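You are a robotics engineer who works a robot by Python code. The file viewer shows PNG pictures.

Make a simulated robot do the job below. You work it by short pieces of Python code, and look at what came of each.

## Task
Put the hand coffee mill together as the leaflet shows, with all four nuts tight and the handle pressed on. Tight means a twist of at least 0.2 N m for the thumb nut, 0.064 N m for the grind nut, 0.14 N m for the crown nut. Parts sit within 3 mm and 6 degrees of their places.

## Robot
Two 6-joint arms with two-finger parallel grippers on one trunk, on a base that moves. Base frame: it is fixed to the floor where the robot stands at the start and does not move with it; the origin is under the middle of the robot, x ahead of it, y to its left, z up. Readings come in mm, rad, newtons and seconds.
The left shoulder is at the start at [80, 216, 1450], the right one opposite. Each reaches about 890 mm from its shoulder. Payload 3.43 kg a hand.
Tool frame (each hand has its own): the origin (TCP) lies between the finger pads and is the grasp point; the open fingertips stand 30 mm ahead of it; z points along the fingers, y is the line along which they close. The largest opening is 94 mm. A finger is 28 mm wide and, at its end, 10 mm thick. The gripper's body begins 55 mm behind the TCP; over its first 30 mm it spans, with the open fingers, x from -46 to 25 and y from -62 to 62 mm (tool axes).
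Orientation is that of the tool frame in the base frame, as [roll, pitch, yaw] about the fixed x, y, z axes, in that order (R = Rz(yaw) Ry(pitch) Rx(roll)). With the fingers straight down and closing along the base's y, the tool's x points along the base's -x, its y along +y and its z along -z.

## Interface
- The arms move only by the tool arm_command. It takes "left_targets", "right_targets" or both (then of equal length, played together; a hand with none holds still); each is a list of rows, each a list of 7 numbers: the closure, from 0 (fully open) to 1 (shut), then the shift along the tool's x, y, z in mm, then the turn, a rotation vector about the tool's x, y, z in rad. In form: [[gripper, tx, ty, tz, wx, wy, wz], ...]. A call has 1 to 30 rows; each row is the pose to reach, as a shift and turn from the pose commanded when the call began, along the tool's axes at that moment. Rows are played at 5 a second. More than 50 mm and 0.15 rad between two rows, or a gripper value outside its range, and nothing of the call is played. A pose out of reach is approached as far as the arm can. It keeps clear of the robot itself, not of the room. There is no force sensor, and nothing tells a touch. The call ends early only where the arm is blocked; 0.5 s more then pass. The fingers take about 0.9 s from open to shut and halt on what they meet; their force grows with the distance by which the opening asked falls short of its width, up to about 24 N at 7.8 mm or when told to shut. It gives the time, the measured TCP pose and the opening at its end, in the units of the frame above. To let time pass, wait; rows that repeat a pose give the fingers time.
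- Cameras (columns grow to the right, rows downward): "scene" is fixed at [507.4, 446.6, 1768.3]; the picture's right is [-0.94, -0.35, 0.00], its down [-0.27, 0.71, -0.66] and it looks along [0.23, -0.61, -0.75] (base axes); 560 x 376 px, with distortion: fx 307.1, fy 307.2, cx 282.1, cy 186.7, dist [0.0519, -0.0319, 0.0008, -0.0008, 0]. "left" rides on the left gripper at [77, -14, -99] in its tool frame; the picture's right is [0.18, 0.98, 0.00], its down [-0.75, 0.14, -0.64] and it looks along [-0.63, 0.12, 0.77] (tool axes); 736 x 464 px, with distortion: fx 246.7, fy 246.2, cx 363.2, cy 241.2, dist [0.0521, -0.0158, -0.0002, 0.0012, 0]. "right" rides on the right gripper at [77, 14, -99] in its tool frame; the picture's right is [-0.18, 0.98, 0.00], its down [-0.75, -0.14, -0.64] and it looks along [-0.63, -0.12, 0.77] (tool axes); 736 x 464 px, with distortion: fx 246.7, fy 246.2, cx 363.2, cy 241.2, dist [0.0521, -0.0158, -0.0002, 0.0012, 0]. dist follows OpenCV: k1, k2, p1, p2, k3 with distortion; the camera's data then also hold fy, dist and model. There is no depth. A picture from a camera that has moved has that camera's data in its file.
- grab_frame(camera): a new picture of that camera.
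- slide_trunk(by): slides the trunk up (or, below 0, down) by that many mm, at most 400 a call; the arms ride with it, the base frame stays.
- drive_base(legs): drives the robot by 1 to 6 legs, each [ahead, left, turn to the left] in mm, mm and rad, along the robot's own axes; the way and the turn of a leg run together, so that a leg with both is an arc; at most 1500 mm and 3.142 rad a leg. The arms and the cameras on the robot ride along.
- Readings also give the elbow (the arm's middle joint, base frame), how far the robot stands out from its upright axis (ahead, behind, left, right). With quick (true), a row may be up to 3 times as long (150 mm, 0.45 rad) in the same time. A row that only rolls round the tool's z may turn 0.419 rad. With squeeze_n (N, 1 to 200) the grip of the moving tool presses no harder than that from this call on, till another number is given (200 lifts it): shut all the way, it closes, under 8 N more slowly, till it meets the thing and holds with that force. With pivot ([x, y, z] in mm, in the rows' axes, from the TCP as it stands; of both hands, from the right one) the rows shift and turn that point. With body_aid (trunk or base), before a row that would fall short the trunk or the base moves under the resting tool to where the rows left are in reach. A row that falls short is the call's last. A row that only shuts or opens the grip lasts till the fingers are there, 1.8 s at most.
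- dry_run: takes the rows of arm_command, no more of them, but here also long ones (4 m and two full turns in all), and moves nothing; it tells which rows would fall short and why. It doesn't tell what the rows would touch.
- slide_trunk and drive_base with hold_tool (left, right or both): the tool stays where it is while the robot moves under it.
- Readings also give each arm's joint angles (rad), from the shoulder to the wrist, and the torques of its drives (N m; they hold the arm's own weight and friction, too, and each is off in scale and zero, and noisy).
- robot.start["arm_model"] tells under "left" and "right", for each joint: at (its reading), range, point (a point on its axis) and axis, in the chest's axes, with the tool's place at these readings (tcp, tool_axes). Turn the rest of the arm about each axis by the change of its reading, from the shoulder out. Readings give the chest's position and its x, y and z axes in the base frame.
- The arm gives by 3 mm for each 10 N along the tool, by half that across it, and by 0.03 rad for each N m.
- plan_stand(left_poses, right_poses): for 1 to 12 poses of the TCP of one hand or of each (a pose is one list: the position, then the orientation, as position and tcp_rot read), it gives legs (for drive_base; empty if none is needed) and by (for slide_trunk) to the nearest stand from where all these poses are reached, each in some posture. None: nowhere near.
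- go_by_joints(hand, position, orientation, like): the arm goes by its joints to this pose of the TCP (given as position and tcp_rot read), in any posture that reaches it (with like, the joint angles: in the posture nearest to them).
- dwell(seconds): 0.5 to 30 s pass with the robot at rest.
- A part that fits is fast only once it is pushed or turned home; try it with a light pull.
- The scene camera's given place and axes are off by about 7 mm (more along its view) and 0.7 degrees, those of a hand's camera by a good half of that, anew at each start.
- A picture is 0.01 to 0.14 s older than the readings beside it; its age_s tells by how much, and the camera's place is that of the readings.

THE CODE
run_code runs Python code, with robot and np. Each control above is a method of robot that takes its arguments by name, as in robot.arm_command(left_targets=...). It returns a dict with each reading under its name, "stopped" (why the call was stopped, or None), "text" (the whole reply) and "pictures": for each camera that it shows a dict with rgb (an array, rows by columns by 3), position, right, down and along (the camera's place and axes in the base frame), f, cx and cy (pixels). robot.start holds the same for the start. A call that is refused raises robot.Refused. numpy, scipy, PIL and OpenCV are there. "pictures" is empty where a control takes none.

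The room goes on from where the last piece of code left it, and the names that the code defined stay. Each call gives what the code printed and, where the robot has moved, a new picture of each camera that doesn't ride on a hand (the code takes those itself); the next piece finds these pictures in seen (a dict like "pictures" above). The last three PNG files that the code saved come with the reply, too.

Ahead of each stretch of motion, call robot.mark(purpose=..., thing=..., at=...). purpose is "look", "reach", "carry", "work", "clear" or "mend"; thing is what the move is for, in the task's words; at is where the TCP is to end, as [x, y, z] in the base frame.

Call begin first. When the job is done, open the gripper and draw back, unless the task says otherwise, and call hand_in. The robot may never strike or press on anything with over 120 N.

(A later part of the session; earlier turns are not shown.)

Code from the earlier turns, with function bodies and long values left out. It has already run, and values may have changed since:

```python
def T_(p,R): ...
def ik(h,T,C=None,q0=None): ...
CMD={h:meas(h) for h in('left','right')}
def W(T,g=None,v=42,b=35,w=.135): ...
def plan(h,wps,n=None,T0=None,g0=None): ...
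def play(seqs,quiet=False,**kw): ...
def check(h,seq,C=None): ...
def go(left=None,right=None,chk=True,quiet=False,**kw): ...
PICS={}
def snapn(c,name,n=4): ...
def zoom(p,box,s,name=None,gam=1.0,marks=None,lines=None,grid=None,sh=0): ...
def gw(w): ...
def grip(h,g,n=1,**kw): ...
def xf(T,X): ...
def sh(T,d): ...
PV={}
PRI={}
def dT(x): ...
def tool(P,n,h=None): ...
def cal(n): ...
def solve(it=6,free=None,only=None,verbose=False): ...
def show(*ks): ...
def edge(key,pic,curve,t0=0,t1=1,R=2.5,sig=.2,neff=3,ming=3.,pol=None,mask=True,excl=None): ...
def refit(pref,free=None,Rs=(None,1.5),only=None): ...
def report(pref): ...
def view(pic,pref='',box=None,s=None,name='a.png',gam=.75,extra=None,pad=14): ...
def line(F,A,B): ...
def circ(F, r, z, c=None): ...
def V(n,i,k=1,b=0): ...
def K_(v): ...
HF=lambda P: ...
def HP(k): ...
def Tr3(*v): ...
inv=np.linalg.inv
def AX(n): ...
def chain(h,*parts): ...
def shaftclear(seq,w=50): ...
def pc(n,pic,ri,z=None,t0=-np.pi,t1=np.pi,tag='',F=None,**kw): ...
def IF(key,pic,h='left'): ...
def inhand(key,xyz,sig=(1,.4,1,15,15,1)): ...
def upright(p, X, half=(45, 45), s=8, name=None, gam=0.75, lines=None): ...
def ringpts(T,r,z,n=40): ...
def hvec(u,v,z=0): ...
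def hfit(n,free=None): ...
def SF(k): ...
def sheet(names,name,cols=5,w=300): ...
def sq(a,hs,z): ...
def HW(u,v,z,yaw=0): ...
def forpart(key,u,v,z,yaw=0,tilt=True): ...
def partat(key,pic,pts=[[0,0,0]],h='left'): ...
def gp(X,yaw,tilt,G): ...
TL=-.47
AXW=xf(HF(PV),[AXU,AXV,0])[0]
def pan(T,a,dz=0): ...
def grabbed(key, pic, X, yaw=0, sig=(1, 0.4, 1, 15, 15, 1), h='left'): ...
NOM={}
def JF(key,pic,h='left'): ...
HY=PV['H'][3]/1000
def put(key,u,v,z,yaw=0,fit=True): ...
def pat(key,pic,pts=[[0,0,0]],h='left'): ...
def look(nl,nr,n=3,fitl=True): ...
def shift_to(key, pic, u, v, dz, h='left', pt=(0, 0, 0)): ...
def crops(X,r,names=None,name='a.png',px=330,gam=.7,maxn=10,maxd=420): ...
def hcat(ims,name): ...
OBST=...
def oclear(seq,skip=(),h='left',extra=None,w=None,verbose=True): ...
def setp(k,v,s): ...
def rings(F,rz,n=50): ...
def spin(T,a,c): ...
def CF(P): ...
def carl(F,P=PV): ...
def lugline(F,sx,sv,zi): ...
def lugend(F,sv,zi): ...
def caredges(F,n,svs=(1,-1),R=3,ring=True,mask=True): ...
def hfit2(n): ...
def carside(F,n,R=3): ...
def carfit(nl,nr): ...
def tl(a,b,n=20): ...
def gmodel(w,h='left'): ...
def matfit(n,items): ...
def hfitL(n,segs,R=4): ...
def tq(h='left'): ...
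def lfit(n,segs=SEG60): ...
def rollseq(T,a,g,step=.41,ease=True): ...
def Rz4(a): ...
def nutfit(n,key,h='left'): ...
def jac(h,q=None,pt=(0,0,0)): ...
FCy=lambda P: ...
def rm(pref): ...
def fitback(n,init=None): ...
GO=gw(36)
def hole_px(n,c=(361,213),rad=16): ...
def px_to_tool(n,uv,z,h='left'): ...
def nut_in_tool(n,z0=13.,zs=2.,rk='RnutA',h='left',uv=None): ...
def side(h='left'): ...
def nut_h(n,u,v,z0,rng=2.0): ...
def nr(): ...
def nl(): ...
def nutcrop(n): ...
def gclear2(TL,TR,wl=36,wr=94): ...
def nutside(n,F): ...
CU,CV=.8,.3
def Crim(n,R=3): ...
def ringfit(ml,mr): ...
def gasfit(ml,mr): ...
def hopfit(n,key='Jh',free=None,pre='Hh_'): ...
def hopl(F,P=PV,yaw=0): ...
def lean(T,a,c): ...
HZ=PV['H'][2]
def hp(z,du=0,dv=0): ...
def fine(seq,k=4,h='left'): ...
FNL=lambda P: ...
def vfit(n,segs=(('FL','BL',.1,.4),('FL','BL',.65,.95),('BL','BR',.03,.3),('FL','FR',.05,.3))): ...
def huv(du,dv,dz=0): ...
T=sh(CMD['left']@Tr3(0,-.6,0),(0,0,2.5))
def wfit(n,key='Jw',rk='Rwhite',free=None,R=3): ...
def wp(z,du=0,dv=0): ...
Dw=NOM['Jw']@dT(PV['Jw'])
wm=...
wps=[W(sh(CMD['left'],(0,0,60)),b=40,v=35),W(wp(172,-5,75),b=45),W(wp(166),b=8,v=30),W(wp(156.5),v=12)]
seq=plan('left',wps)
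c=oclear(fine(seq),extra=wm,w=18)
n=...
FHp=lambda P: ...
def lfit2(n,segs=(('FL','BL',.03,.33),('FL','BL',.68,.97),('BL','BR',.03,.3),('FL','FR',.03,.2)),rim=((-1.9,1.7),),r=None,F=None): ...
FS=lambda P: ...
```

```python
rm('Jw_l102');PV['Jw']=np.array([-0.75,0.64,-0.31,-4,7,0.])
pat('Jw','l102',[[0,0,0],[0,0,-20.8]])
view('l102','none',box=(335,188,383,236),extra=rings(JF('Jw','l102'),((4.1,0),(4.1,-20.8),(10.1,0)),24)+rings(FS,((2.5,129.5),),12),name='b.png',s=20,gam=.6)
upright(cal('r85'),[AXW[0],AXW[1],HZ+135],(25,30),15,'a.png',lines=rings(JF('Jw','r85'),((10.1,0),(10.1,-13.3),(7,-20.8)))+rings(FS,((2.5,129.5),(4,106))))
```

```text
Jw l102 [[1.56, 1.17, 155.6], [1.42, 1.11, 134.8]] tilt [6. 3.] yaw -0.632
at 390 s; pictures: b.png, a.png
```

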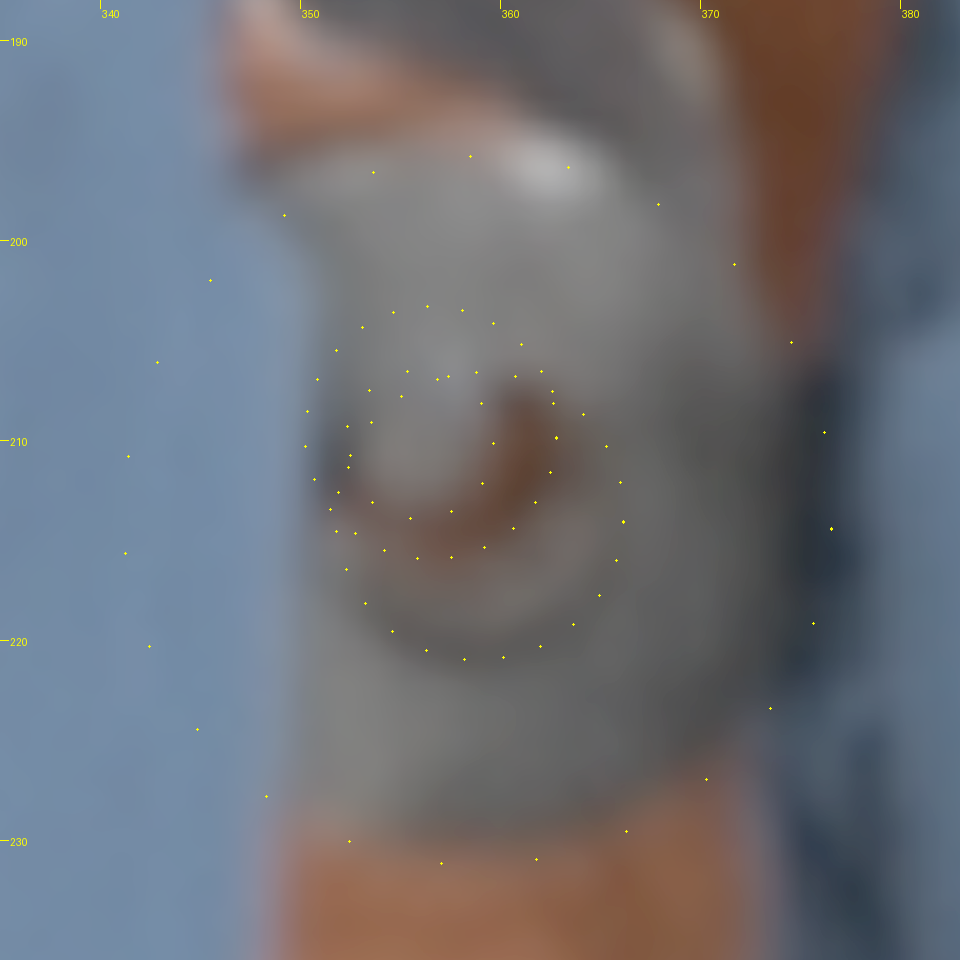

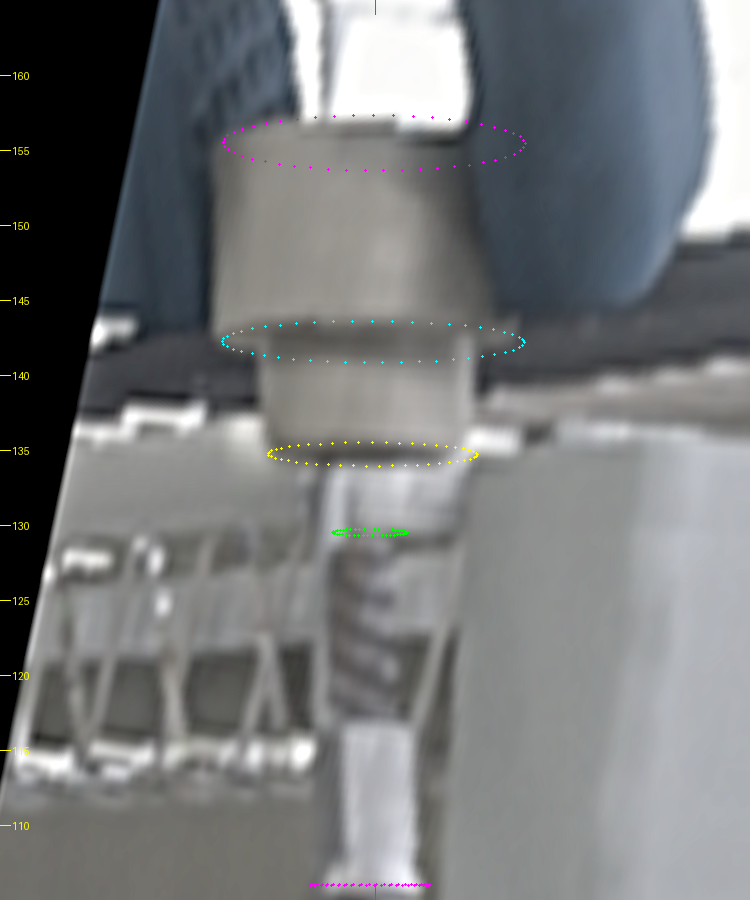

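```python
T1=shift_to('Jw','l102',CU,CV,-2,pt=(0,0,-20.8))
go(left=[W(T1,b=1,v=4),W(sh(T1,(0,0,-13)),b=1,v=6),W(sh(T1,(0,0,-19.5)),v=3.5)])
n=nl();m=nr();look(n,m);print(n,m,tq());hfit(m)
lfit2(n,rim=((-1.6,.2),(.8,2.)));pat('Jw',n,[[0,0,0],[0,0,-20.8]])
view(n,'none',box=(335,188,383,236),extra=rings(JF('Jw',n),((4.1,0),(10.1,0)),24)+rings(FS,((2.5,129.5),),12),name='b.png',s=16,gam=.6)
upright(cal(m),[AXW[0],AXW[1],HZ+115],(30,35),13,'a.png',lines=rings(JF('Jw',m),((10.1,0),(10.1,-13.3),(7,-20.8))))
```

```text
t 391.6 left p=[ 749.2 -454.2 1089.7] dp=[-2.32 -0.75 -1.86] dr=[-1.95  0.72  1.9 ] w=18.0 q=[-0.51  0.58  0.    1.33 -0.46 -1.77 -1.93] chest z 1486.1
l103 r86 [ 1.69 16.84  0.24  8.81 -0.28  0.42 -0.12]
He_l103_0:25 +0.03/0.10 | He_l103_1:25 +0.15/0.19 | He_l103_2:30 -0.06/0.27 | He_l103_3:18 +0.09/0.17 | He_l103_rim0:49 +0.14/0.47 | He_l103_rim1:37 +0.07/0.25
d_l103l [ 1.53  1.7  -1.21 -1.93 -1.21 -0.69] +- [0.13 0.13 0.23 0.87 0.95 1.11]
Jw l103 [[0.36, -0.8, 134.18], [0.21, -0.85, 113.38]] tilt [7. 2.] yaw -0.632
at 392 s; pictures: scene, b.png, a.png
```

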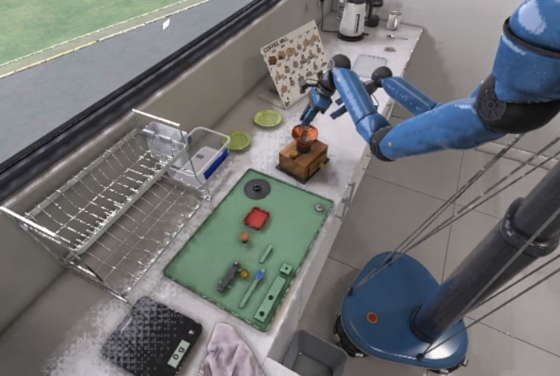

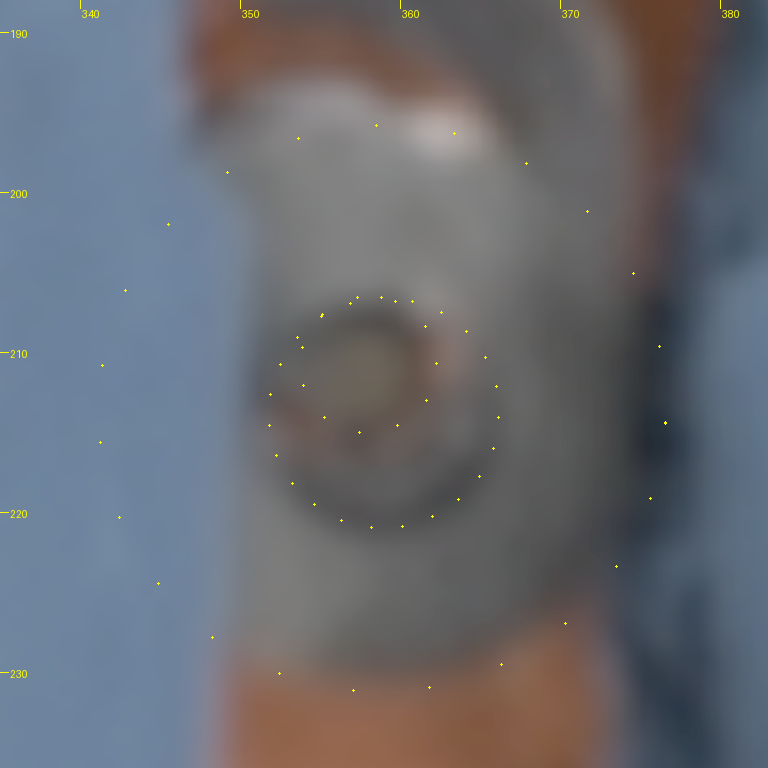

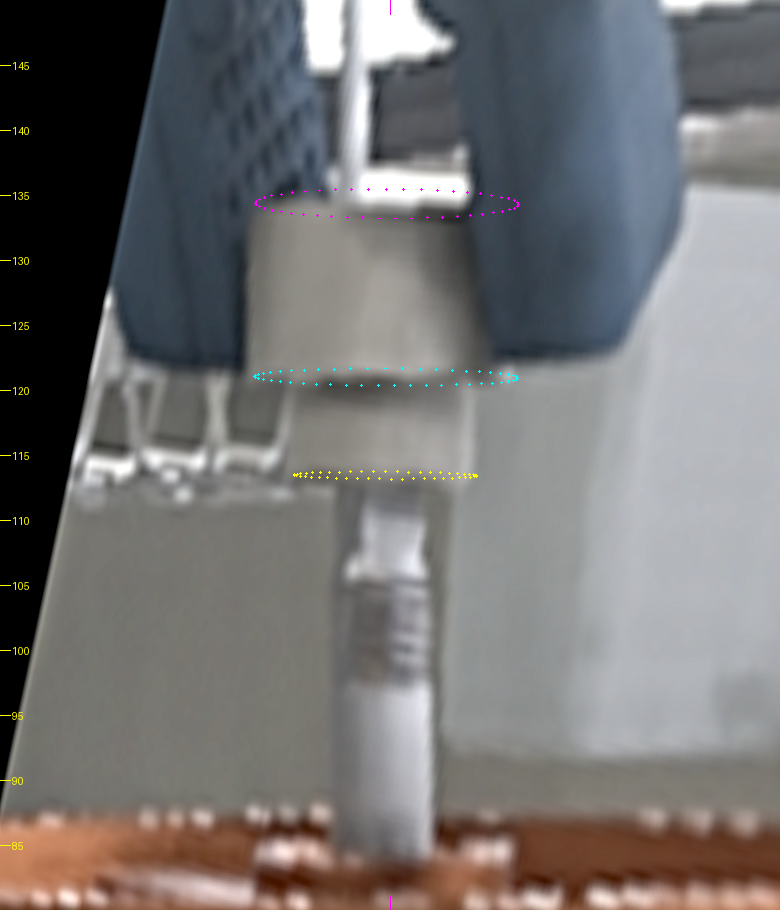

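```python
T1=sh(CMD['left'],huv(.5,.9,-3))
go(left=[W(T1,b=1,v=3),W(sh(T1,(0,0,-8)),b=1,v=4),W(sh(T1,(0,0,-23)),b=1,v=8),W(sh(T1,(0,0,-29.5)),v=2.5)])
n=nl();m=nr();look(n,m);print(n,m,tq());hfit(m)
lfit2(n,rim=((-1.4,.2),(.8,1.8)));pat('Jw',n,[[0,0,0],[0,0,-20.8]])
upright(cal(m),[AXW[0],AXW[1],HZ+100],(30,35),13,'a.png',lines=rings(JF('Jw',m),((10.1,0),(10.1,-13.3),(7,-20.8))))
```

```text
t 393.7 left p=[ 751.4 -452.4 1057.8] dp=[-0.88  0.36 -1.26] dr=[-1.95  0.72  1.9 ] w=18.0 q=[-0.51  0.56  0.    1.26 -0.45 -1.69 -1.89] chest z 1486.1
l104 r87 [ 2.26 16.97 -0.28  8.52 -0.26  0.35 -0.1 ]
He_l104_0:28 +0.07/0.08 | He_l104_1:29 +0.11/0.10 | He_l104_2:34 -0.01/0.28 | He_l104_3:21 +0.04/0.14 | He_l104_rim0:42 +0.13/0.35 | He_l104_rim1:47 +0.08/0.24
d_l104l [ 1.46  1.86 -1.47 -2.39 -1.82 -0.95] +- [0.09 0.1  0.18 0.78 0.87 1.03]
Jw l104 [[1.5, 0.57, 102.87], [1.34, 0.51, 82.07]] tilt [8. 3.] yaw -0.631
at 394 s; pictures: scene, a.png
```

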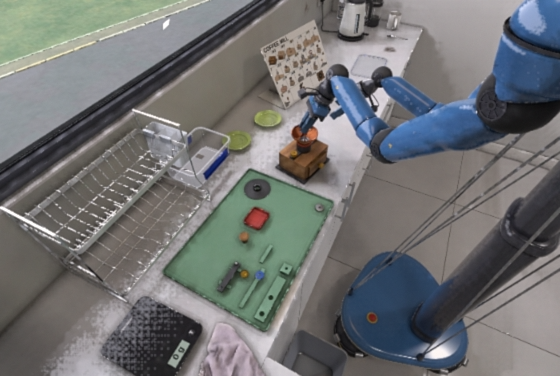

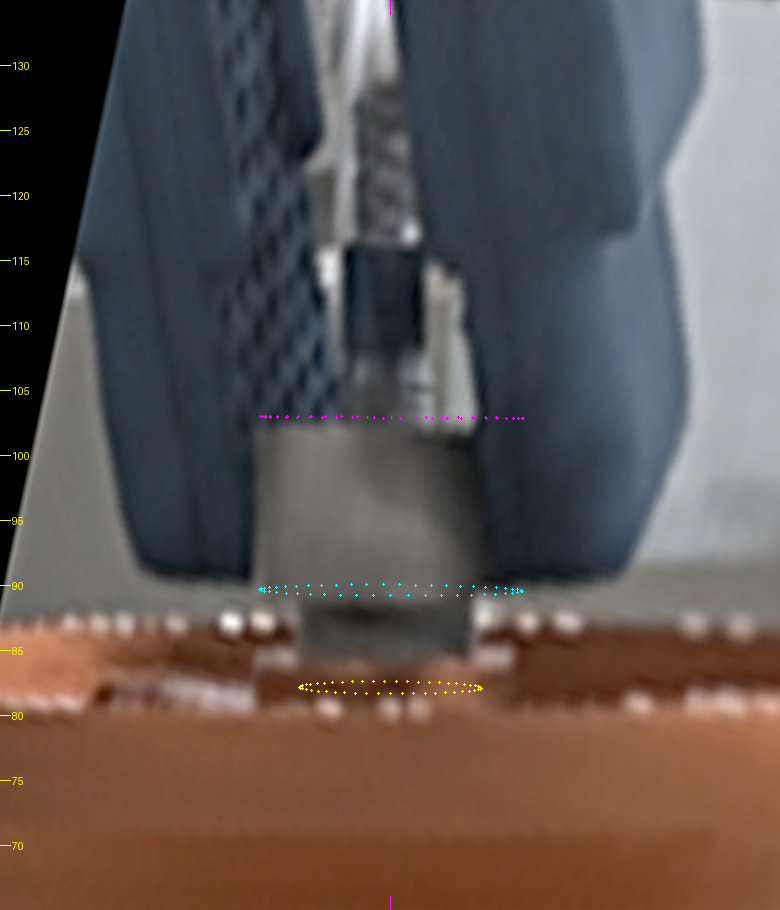

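```python
go(left=[W(sh(CMD['left'],huv(-.3,-.1,-6.8)),v=2.5)])
n=nl();m=nr();look(n,m);print(n,m,tq());hfit(m)
upright(cal(m),[AXW[0],AXW[1],HZ+100],(30,35),13,'a.png')
crops((877.6,-253.7,858),62,px=300,name='b.png')
print(PV['Plid'],PV['Rlid'],[k for k in PV if 'lid' in k])
```

```text
t 394.8 left p=[ 751.1 -453.3 1053.5] dp=[-0.87 -0.54  1.24] dr=[-4.47 -4.03  1.65] w=18.0 q=[-0.51  0.56  0.    1.24 -0.46 -1.67 -1.88] chest z 1485.1
l105 r88 [ 1.71 14.41  0.13  6.89  0.22  0.31 -0.05]
[ 877.6  -253.71  864.62] [15.  10.5] ['Plid', 'Rlid']
at 395 s; pictures: scene, a.png, b.png
```

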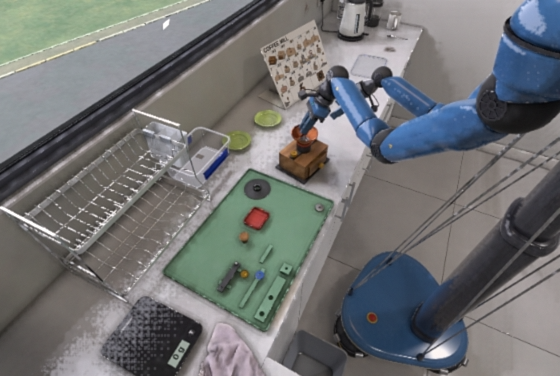

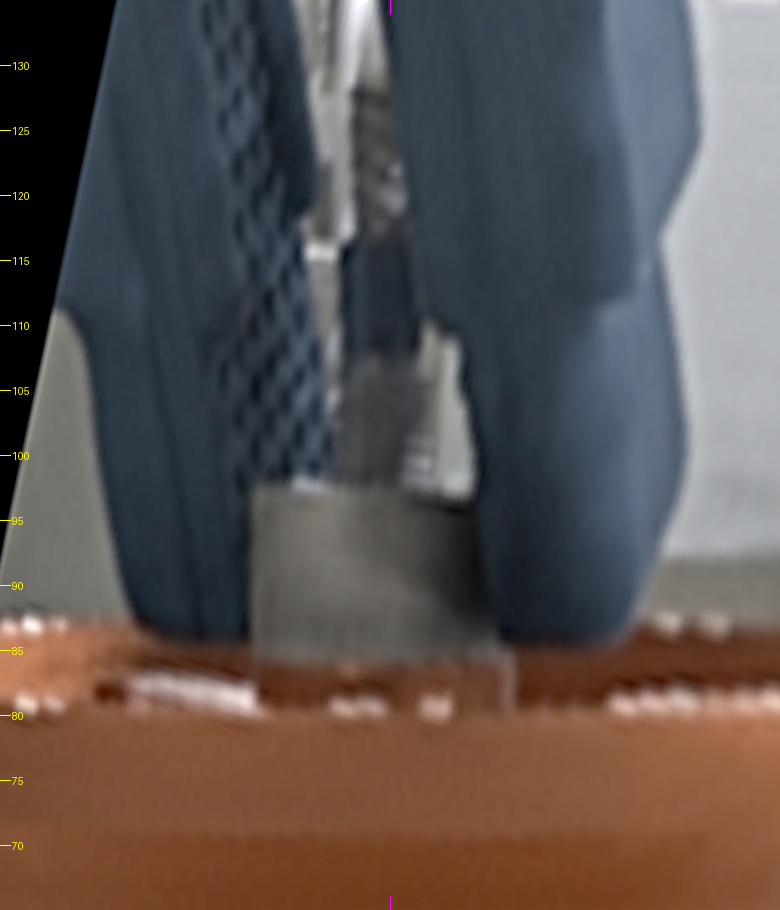

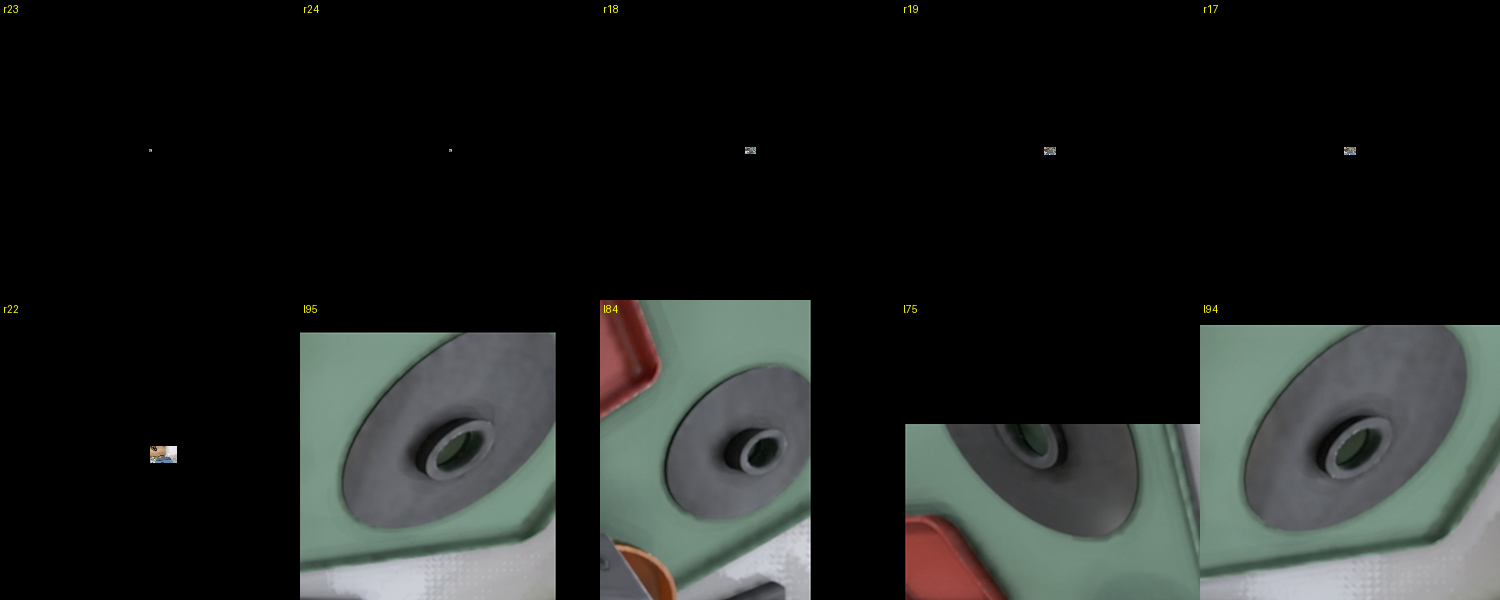

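```python
setp('Plid',[877.6,-253.7,864.6],[3,3,3]);setp('Qlid',[53,-9,0],[3,4,.01]);setp('Rlid',[15,10.5],[1,1])
FLd=AX('Plid');rm('C_lid')
for n in ('l94','l95','l84','l102'):
    tool(PV,n)
    if n!='l102':
        edge(f'Ld_{n}_h',n,circ(FLd,V('Rlid',1),K_(0)),-1.3,1.3,R=3,neff=4,ming=1.5)
        edge(f'Ld_{n}_o',n,circ(FLd,V('Rlid',0),K_(0)),-1.4,1.4,R=3,neff=4,ming=1.5)
    edge(f'Ld_{n}_p',n,circ(FLd,V('Qlid',0),V('Qlid',1)),1.5,4.8,R=6,neff=6)
refit('Ld_',free=['Plid','Qlid','Rlid'],Rs=(None,3,2,1.5),only=lambda k:k.startswith('Ld_'));report('Ld_');show('Plid','Qlid','Rlid')
view('l94','Ld_',extra=rings(FLd,((PV['Qlid'][0],PV['Qlid'][1]),(PV['Rlid'][0],PV['Qlid'][1]),(PV['Rlid'][0],0))),name='a.png')
view('l84','Ld_',extra=rings(FLd,((PV['Qlid'][0],PV['Qlid'][1]),(PV['Rlid'][0],PV['Qlid'][1]),(PV['Rlid'][0],0))),name='b.png')
```

```text
Ld_l94_h:36 -0.00/0.53 | Ld_l94_o:50 -0.09/0.66 | Ld_l94_p:47 +0.18/0.36 | Ld_l95_h:35 -0.12/0.71 | Ld_l95_o:49 +0.11/0.59 | Ld_l95_p:28 -0.49/0.44 | Ld_l84_h:27 +0.03/0.71 | Ld_l84_o:40 -0.11/0.59 | Ld_l84_p:25 -0.20/0.58
Plid [ 875.32 -250.86  867.2 ] +- [0.12 0.1  0.13]
Qlid [51.95 -9.64  0.  ] +- [0.13 0.17 0.01]
Rlid [15.28 10.69] +- [0.08 0.09]
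at 395 s; pictures: a.png, b.png
```

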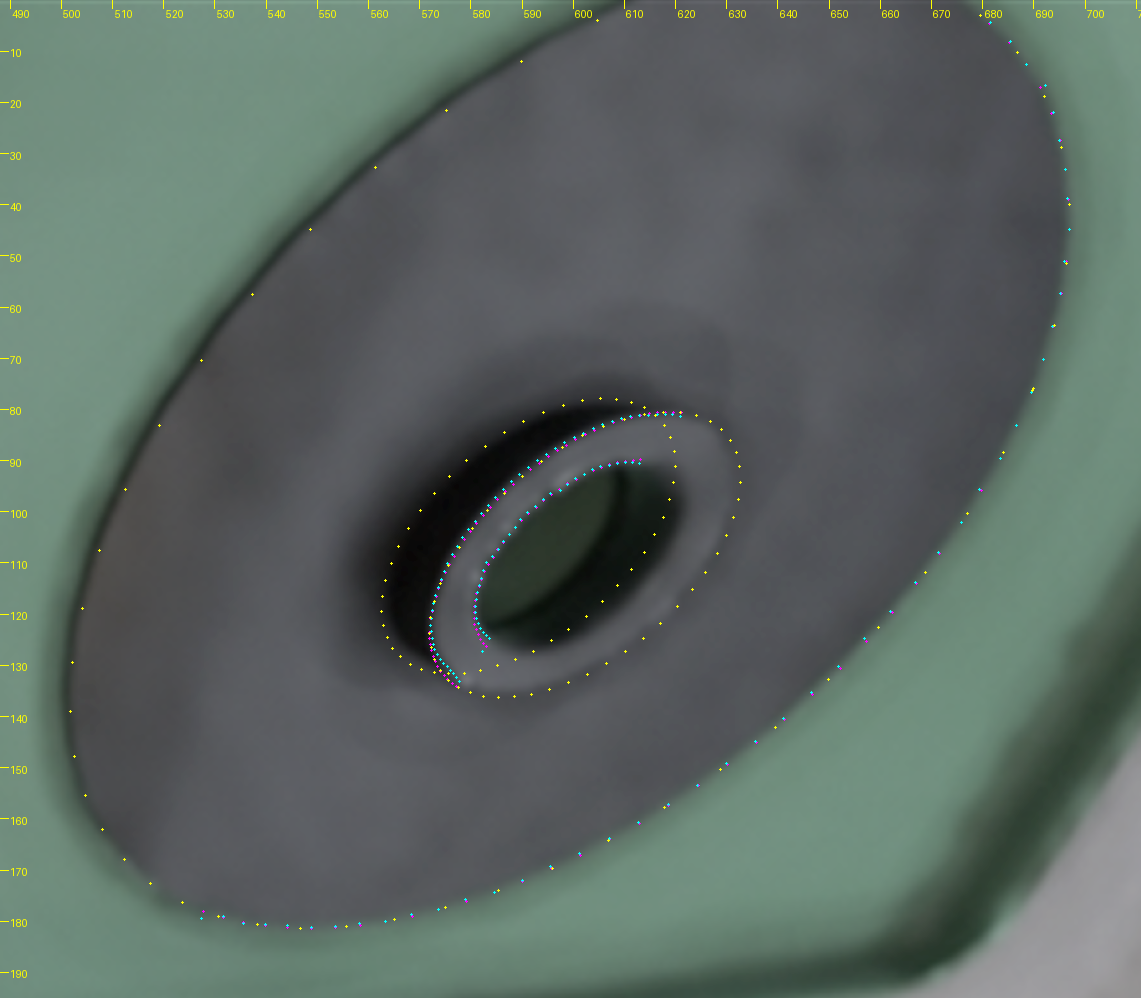

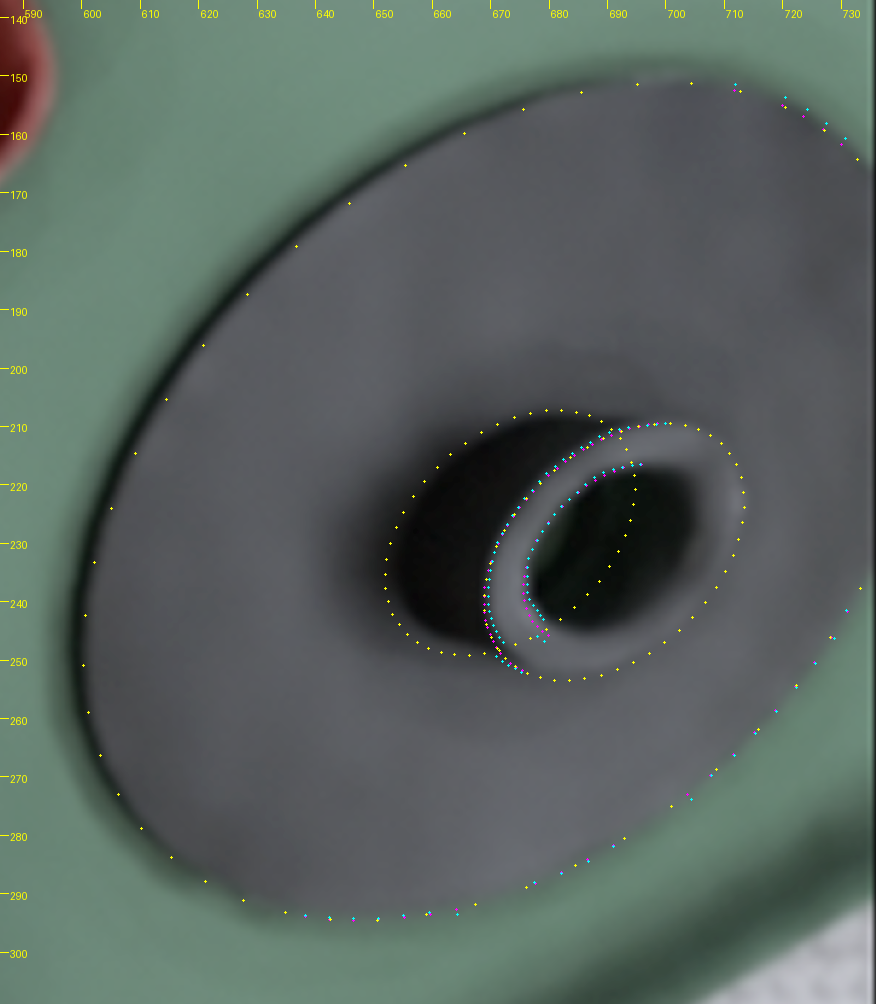

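```python
OBST['lid']=(875.3,-250.9,52.5,857);OBST['lidhub']=(875.3,-250.9,15.3,866);OBST['mbush']=(AXW[0],AXW[1],10.2,HZ+97.5)
YLd=-2.72;GLd=(-8,.3,25)
Tp=gp([875.3,-250.9,866],YLd,TL,GLd);print(ik('left',Tp))
T1=sh(CMD['left'],(0,0,56))
wps=[W(T1,g=gw(46),b=14,v=30),W(sh(CMD['left'],(40,70,64)),b=40),W(sh(Tp,(0,-5,110)),b=40),W(sh(Tp,(0,0,26)),v=30)]
seq=chain('left',(GO,1),wps)
c=oclear(fine(seq)[8:]);print(check('left',seq))
if c>5:
    robot.mark(purpose='clear',thing='white bush',at=[float(x) for x in T1[:3,3]])
    grip('left',GO)
    robot.mark(purpose='reach',thing='lid',at=[float(x) for x in Tp[:3,3]])
    go(left=wps)
    n=nl();m=nr();look(n,m);print(n,m);hfit(m)
    upright(cal(m),[AXW[0],AXW[1],HZ+100],(40,35),11,'b.png')
    view(n,'none',box=(240,60,500,300),extra=rings(FLd,((15.3,0),(10.7,0),(52,-9.6))),name='a.png')
```

```text
(array([-0.06,  0.56,  0.  ,  0.74, -0.4 , -1.  , -2.15]), np.float64(4.3194015378123384e-13))
44 rows {'mbush': (14.3, 0), 'shaft': (14.4, 5), 'lidhub': (20.3, 43), 'mhop': (22.2, 0)}
(np.float64(1.253963188513022e-12), 8, array([-0.06,  0.51,  0.  ,  0.9 , -0.38, -1.11, -2.2 ]))
t 395.8 left p=[ 751.3 -453.2 1051.6] dp=[-0.67 -0.44 -0.66] dr=[-0.86 -3.23 -4.55] w=36.2 q=[-0.51  0.56  0.    1.25 -0.45 -1.67 -1.89] chest z 1485.9
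t 398.6 left p=[ 871.2 -254.2  917.5] dp=[-0.15 -1.86 -0.41] dr=[-2.12  3.43 -1.86] w=45.5 q=[-0.06  0.52  0.    0.89 -0.38 -1.1  -2.2 ] chest z 1486.0
l106 r89
at 399 s; pictures: scene, b.png, a.png
```

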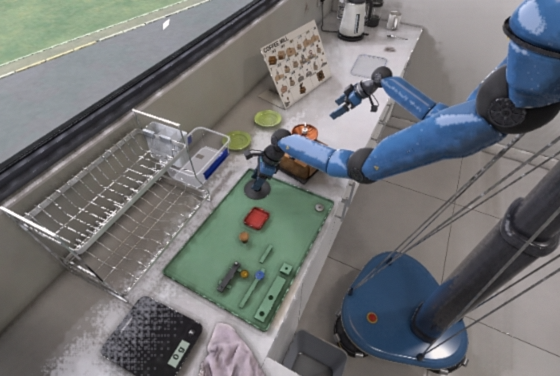

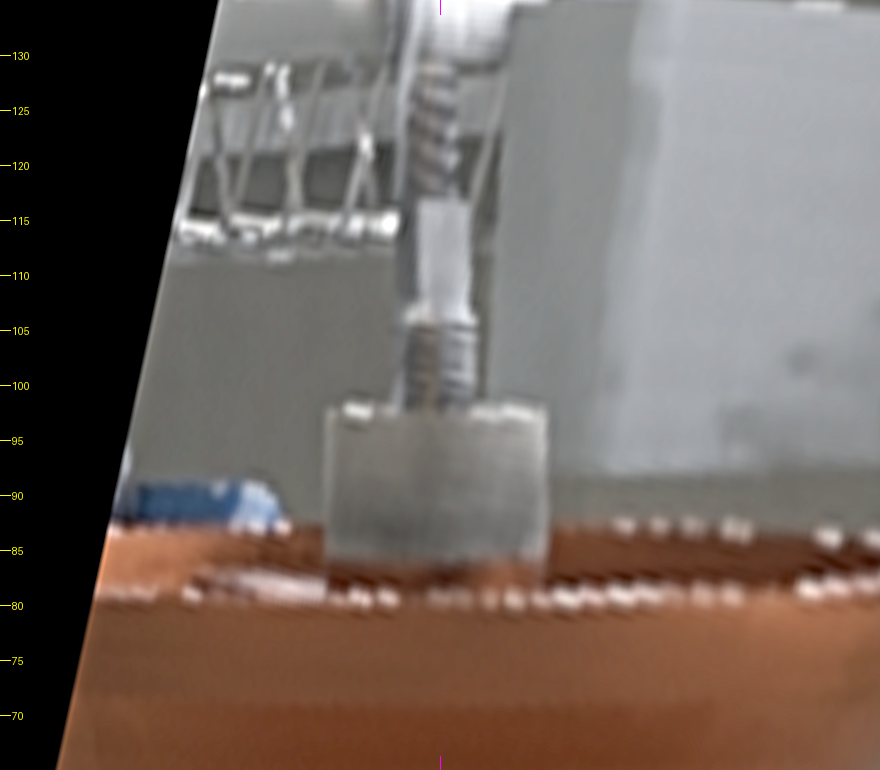

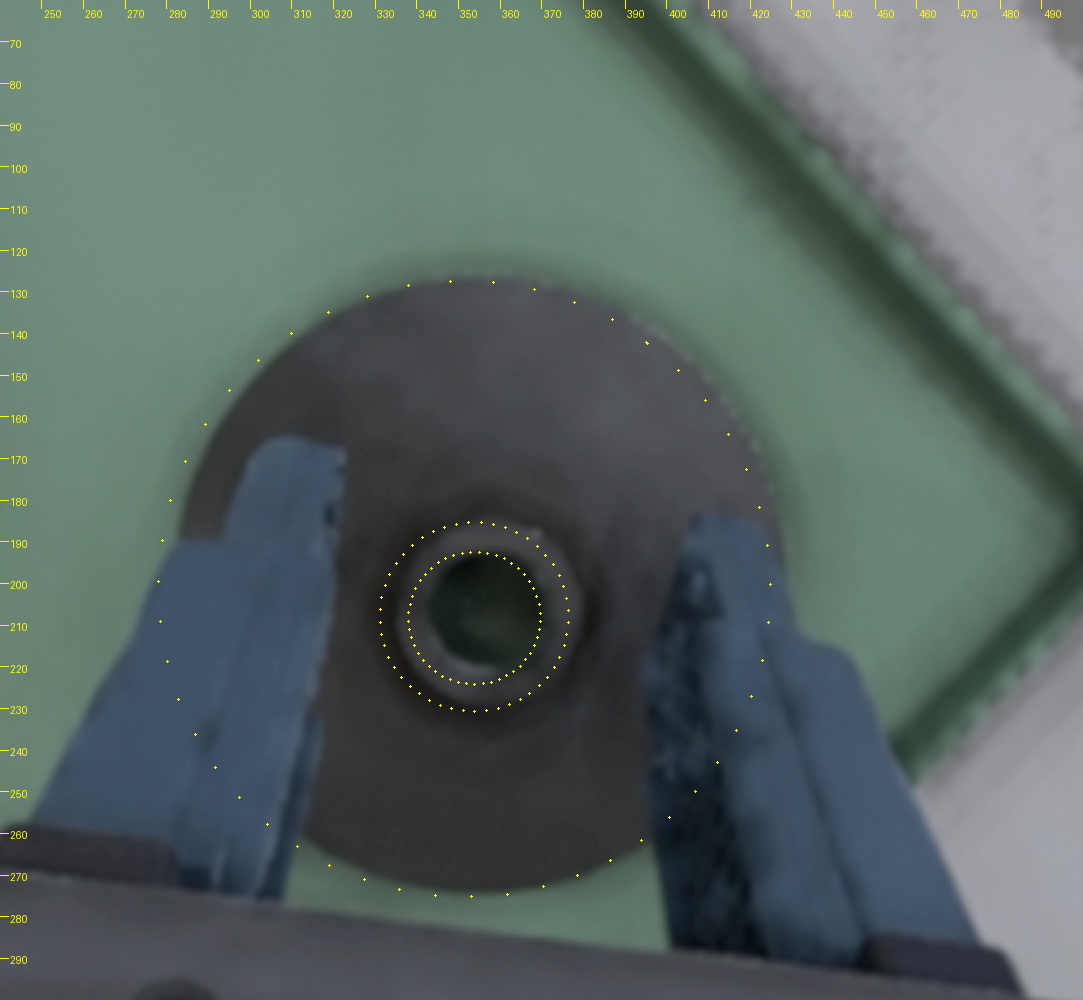

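```python
n='l106';setp('Plid',[876.5,-253,865],[3,3,3])
edge(f'Ld_{n}_h',n,circ(FLd,V('Rlid',1),K_(0)),-np.pi,np.pi,R=3,neff=5,ming=1.5,mask=False)
edge(f'Ld_{n}_o',n,circ(FLd,V('Rlid',0),K_(0)),-np.pi,np.pi,R=3,neff=3,ming=1.5,mask=False)
edge(f'Ld_{n}_p',n,circ(FLd,V('Qlid',0),V('Qlid',1)),-1.5,1.3,R=4,neff=6,mask=False)
edge(f'Ld_{n}_q',n,circ(FLd,V('Qlid',0),V('Qlid',1)),2.5,3.6,R=4,neff=4,mask=False)
refit('Ld_',free=['Plid','Qlid','Rlid','d_l94l','d_l95l','d_l84l'],Rs=(None,3,2,1.5),only=lambda k:k.startswith('Ld_'));report('Ld_');show('Plid','Qlid','Rlid','d_l94l','d_l84l')
view(n,'Ld_',box=(270,110,440,290),name='a.png')
print(xf(inv(tool(PV,n)),PV['Plid']))
```

```text
Ld_l94_h:34 +0.04/0.18 | Ld_l94_o:50 -0.13/0.20 | Ld_l94_p:46 -0.03/0.24 | Ld_l95_h:40 -0.00/0.25 | Ld_l95_o:50 +0.06/0.14 | Ld_l95_p:30 -0.02/0.28 | Ld_l84_h:25 +0.08/0.17 | Ld_l84_o:40 +0.02/0.21 | Ld_l84_p:28 +0.03/0.40 | Ld_l102_p:8 +1.23/0.15 | Ld_l106_h:48 -0.24/0.82 | Ld_l106_o:50 -0.18/0.39 | Ld_l106_p:42 -0.01/0.45 | Ld_l106_q:36 -0.02/0.23
Plid [ 877.05 -252.83  864.47] +- [0.07 0.08 0.42]
Qlid [52.78 -9.22  0.  ] +- [0.15 0.17 0.01]
Rlid [14.95 10.27] +- [0.06 0.06]
d_l94l [-0.85  0.43 -0.37 -0.1   0.62  0.9 ] +- [0.23 0.35 0.36 1.26 1.21 1.41]
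d_l84l [-0.72 -0.04 -0.45 -0.5   0.64  1.07] +- [0.33 0.48 0.38 1.25 1.32 1.3 ]
[[-19.29   0.94  48.48]]
at 399 s; pictures: a.png
```

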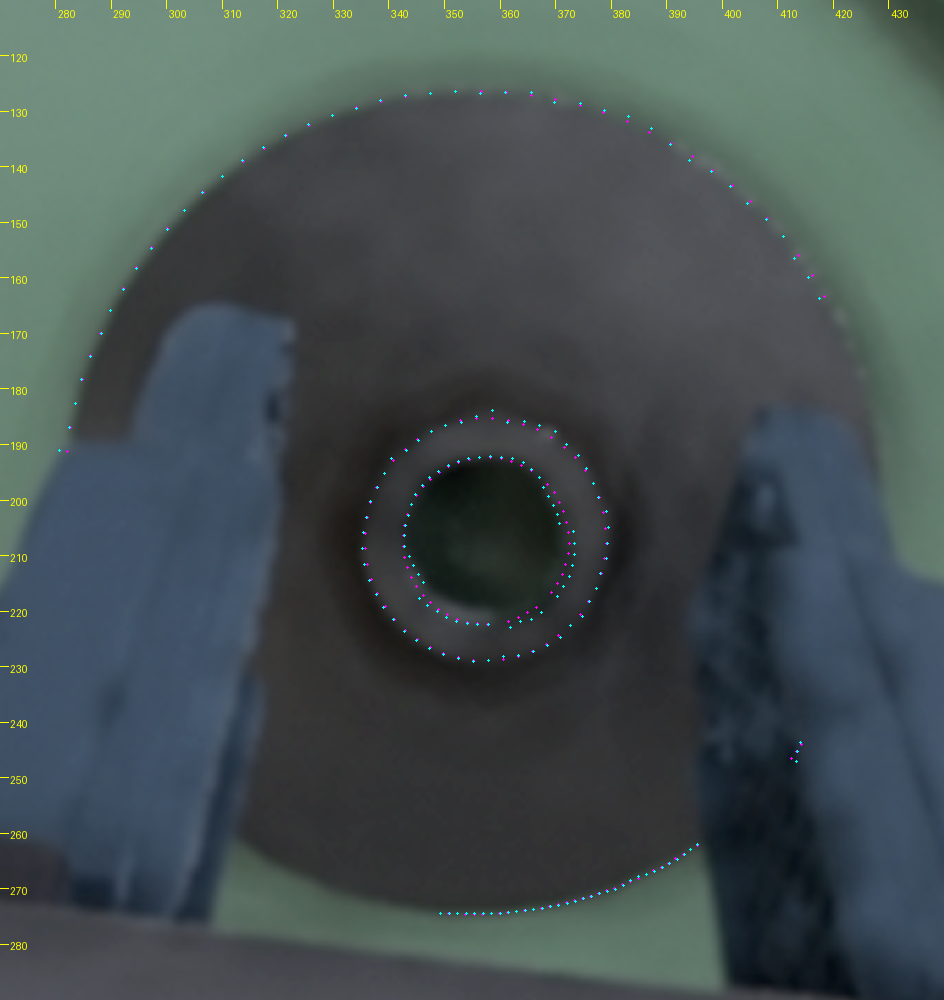

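```python
rm('Ld_l102')
T=CMD['left']@Tr3(-11.0,.6,22.9)
go(left=[W(T,g=gw(40),v=12)])
grip('left',1.)
n=nl();snapn('left',n,4);tool(PV,n);print(n,tq())
print(xf(inv(tool(PV,n)),PV['Plid']))
grabbed('Jl',n,PV['Plid'],sig=(1.5,1.5,1,20,20,1))
def lidfit(n,free=('Jl',),R=3):
    F=JF('Jl',n)
    edge(f'Jl_{n}_h',n,circ(F,V('Rlid',1),K_(0)),-2.2,1.2,R=2,neff=4,ming=1.5,mask=False)
    edge(f'Jl_{n}_p',n,circ(F,V('Qlid',0),V('Qlid',1)),-1.6,1.3,R=R,neff=8,mask=False)
    edge(f'Jl_{n}_q',n,circ(F,V('Qlid',0),V('Qlid',1)),2.85,3.3,R=R,neff=4,mask=False)
    refit(f'Jl_{n}',free=list(free),only=lambda k:k.startswith(f'Jl_{n}'),Rs=(None,2,1.5));report(f'Jl_{n}');show('Jl');print((NOM['Jl']@dT(PV['Jl']))[:3,3])
lidfit(n)
view(n,'Jl_',box=(255,100,455,300),extra=rings(JF('Jl',n),((15,0),(10.3,-12.2))),name='a.png')
```

```text
t 400.1 left p=[ 871.5 -253.2  891.5] dp=[-0.61 -0.54 -1.01] dr=[-3.75  2.71 -2.76] w=40.6 q=[-0.06  0.55  0.    0.74 -0.4  -1.   -2.15] chest z 1486.0
t 400.9 left p=[ 872.2 -255.   891. ] dp=[ 0.09 -2.34 -1.51] dr=[-3.75  2.71 -2.76] w=29.1 q=[-0.06  0.55  0.    0.74 -0.4  -1.   -2.16] chest z 1486.0
l107 [ 1.42 15.77 -0.04  7.85 -0.09  0.22 -0.14]
[[-7.78  1.19 24.52]]
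Jl_l107_h:31 -0.08/0.63 | Jl_l107_p:50 +0.02/0.42 | Jl_l107_q:6 -0.25/0.88
Jl [  0.59   1.82   0.01 -19.83  28.43  -0.  ] +- [0.12 0.11 0.3  5.54 5.08 1.  ]
[-6.63 -0.23 25.08]
at 401 s; pictures: scene, a.png
```

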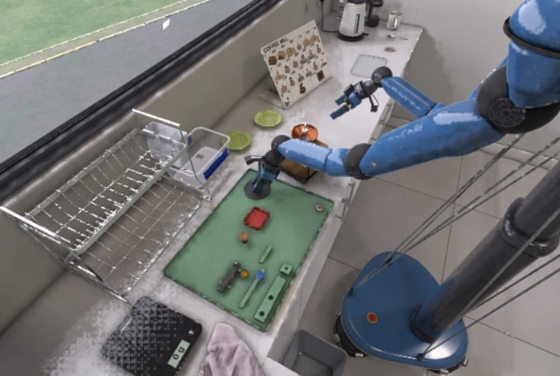

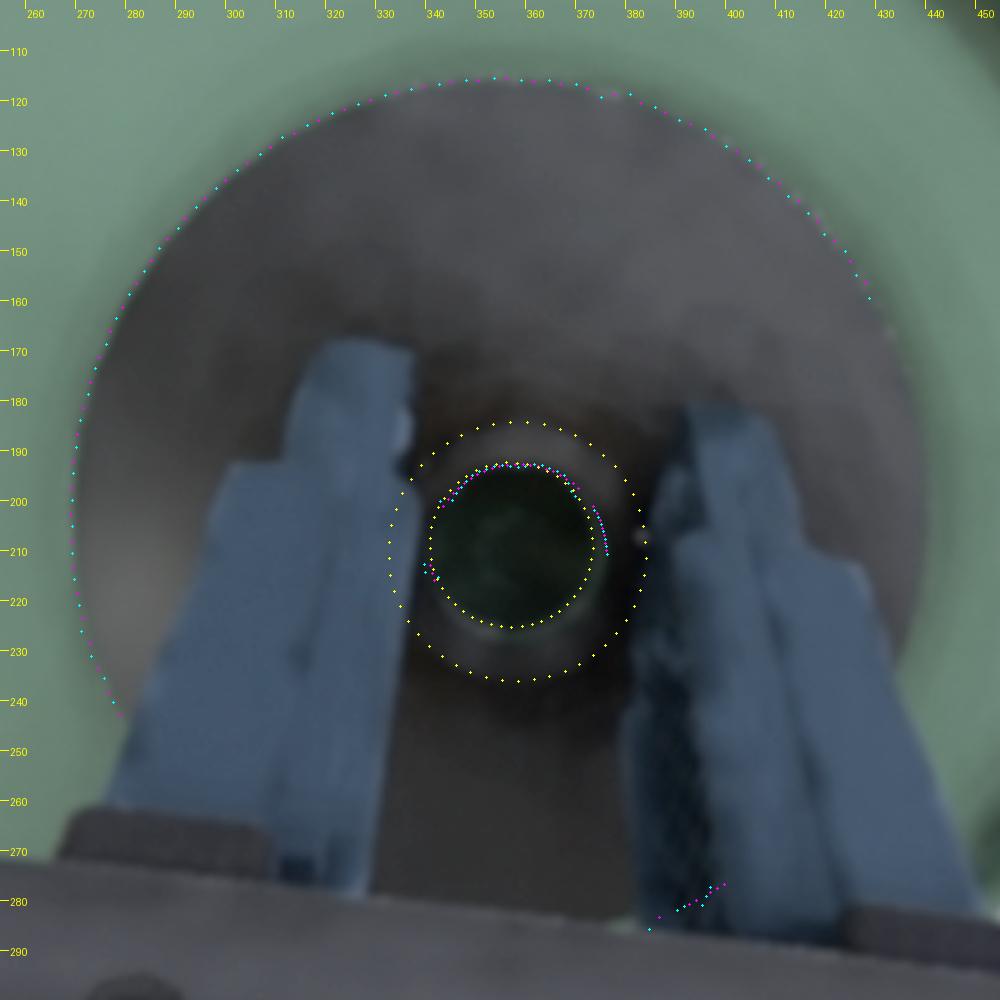

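```python
rm('Jl_l107_q');PV['Jl']=np.zeros(6);PRI['Jl']=(np.zeros(6),np.array([1.5,1.5,1,3,3,1.]));solve(free=['Jl'],only=lambda k:k.startswith('Jl_l107'));show('Jl')
OBST.pop('lid');OBST.pop('lidhub')
ylid=(-2.68-YLd)-HY
def lp(z,du=0,dv=0): return put('Jl',CU+du,CV+dv,z,ylid,fit=False)
Dl=NOM['Jl']@dT(PV['Jl']);lm=xf(Dl,np.vstack([[[r*np.cos(t),r*np.sin(t),-12.2] for t in np.linspace(0,6.28,80)] for r in (53,46,39,32,25,18,10.3)]))
wps=[W(sh(CMD['left'],(0,0,70)),b=40,v=35),W(lp(152,35,125),b=40),W(lp(157,8,50),b=25),W(lp(155),b=8,v=28),W(lp(117),v=14)]
seq=plan('left',wps);c=oclear(fine(seq),extra=lm,w=29);print(check('left',seq))
print(np.array([xf(inv(HF(PV))@T@Dl,[0,0,-12.2])[0] for T,g in seq]).round(0))
```

```text
Jl [ 0.31  1.8  -0.38 -0.04  2.19  0.  ] +- [0.07 0.11 0.43 2.8  2.72 1.  ]
56 rows {'shaft': (5.9, 46), 'mbush': (7.3, 55), 'mhop': (20.7, 55)}
(np.float64(6.554511993214977e-12), 3, array([-0.51,  0.56,  0.  ,  1.31, -0.45, -1.73, -1.94]))
[[ 51. 229. -64.]
 [ 51. 228. -30.]
 [ 49. 217.   5.]
 [ 46. 195.  39.]
 [ 43. 172.  72.]
 [ 39. 150. 105.]
 [ 33. 121. 132.]
 [ 21.  85. 143.]
 [  9.  48. 144.]
 [  4.  22. 144.]
 [  1.   1. 138.]
 [  1.   0. 125.]
 [  1.   0. 112.]
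 [  1.   0. 105.]]
at 401 s; pictures: none, as the robot has not moved
```

```python
wps=[W(sh(CMD['left'],(0,0,70)),b=40,v=35),W(lp(152,35,125),b=40),W(lp(157,8,50),b=25),W(lp(156,1,8),b=5,v=26),W(lp(150),b=3,v=11),W(lp(117),v=14)]
seq=plan('left',wps);print(np.array([xf(inv(HF(PV))@T@Dl,[0,0,-12.2])[0] for T,g in seq]).round(0)[-8:])
robot.mark(purpose='carry',thing='lid',at=[float(x) for x in lp(96.3)[:3,3]])
go(left=wps)
n=nl();m=nr();look(n,m);print(n,m,tq());hfit(m)
view(n,'none',box=(220,60,490,300),extra=rings(JF('Jl',n),((52.8,-9.2),(10.3,-12.2)))+rings(FS,((2.5,129.5),(10.1,97.5))),name='a.png')
upright(cal(m),[AXW[0],AXW[1],HZ+105],(60,35),10,'b.png',lines=rings(JF('Jl',m),((52.8,-9.2),(52.8,-12.2),(15,0))))
```

```text
[[ 30. 112. 137.]
 [ 17.  73. 143.]
 [  7.  41. 144.]
 [  3.  15. 144.]
 [  1.   2. 139.]
 [  1.   0. 126.]
 [  1.   0. 112.]
 [  1.   0. 105.]]
t 404.1 left p=[ 751.1 -452.7 1077.2] dp=[-0.5   0.76 -0.47] dr=[-4.42 -3.69 -3.2 ] w=29.1 q=[-0.51  0.56  0.    1.32 -0.45 -1.73 -1.95] chest z 1486.0
l108 r90 [ 1.83 16.6  -0.5   9.23 -0.35  0.35 -0.06]
at 404 s; pictures: scene, a.png, b.png
```

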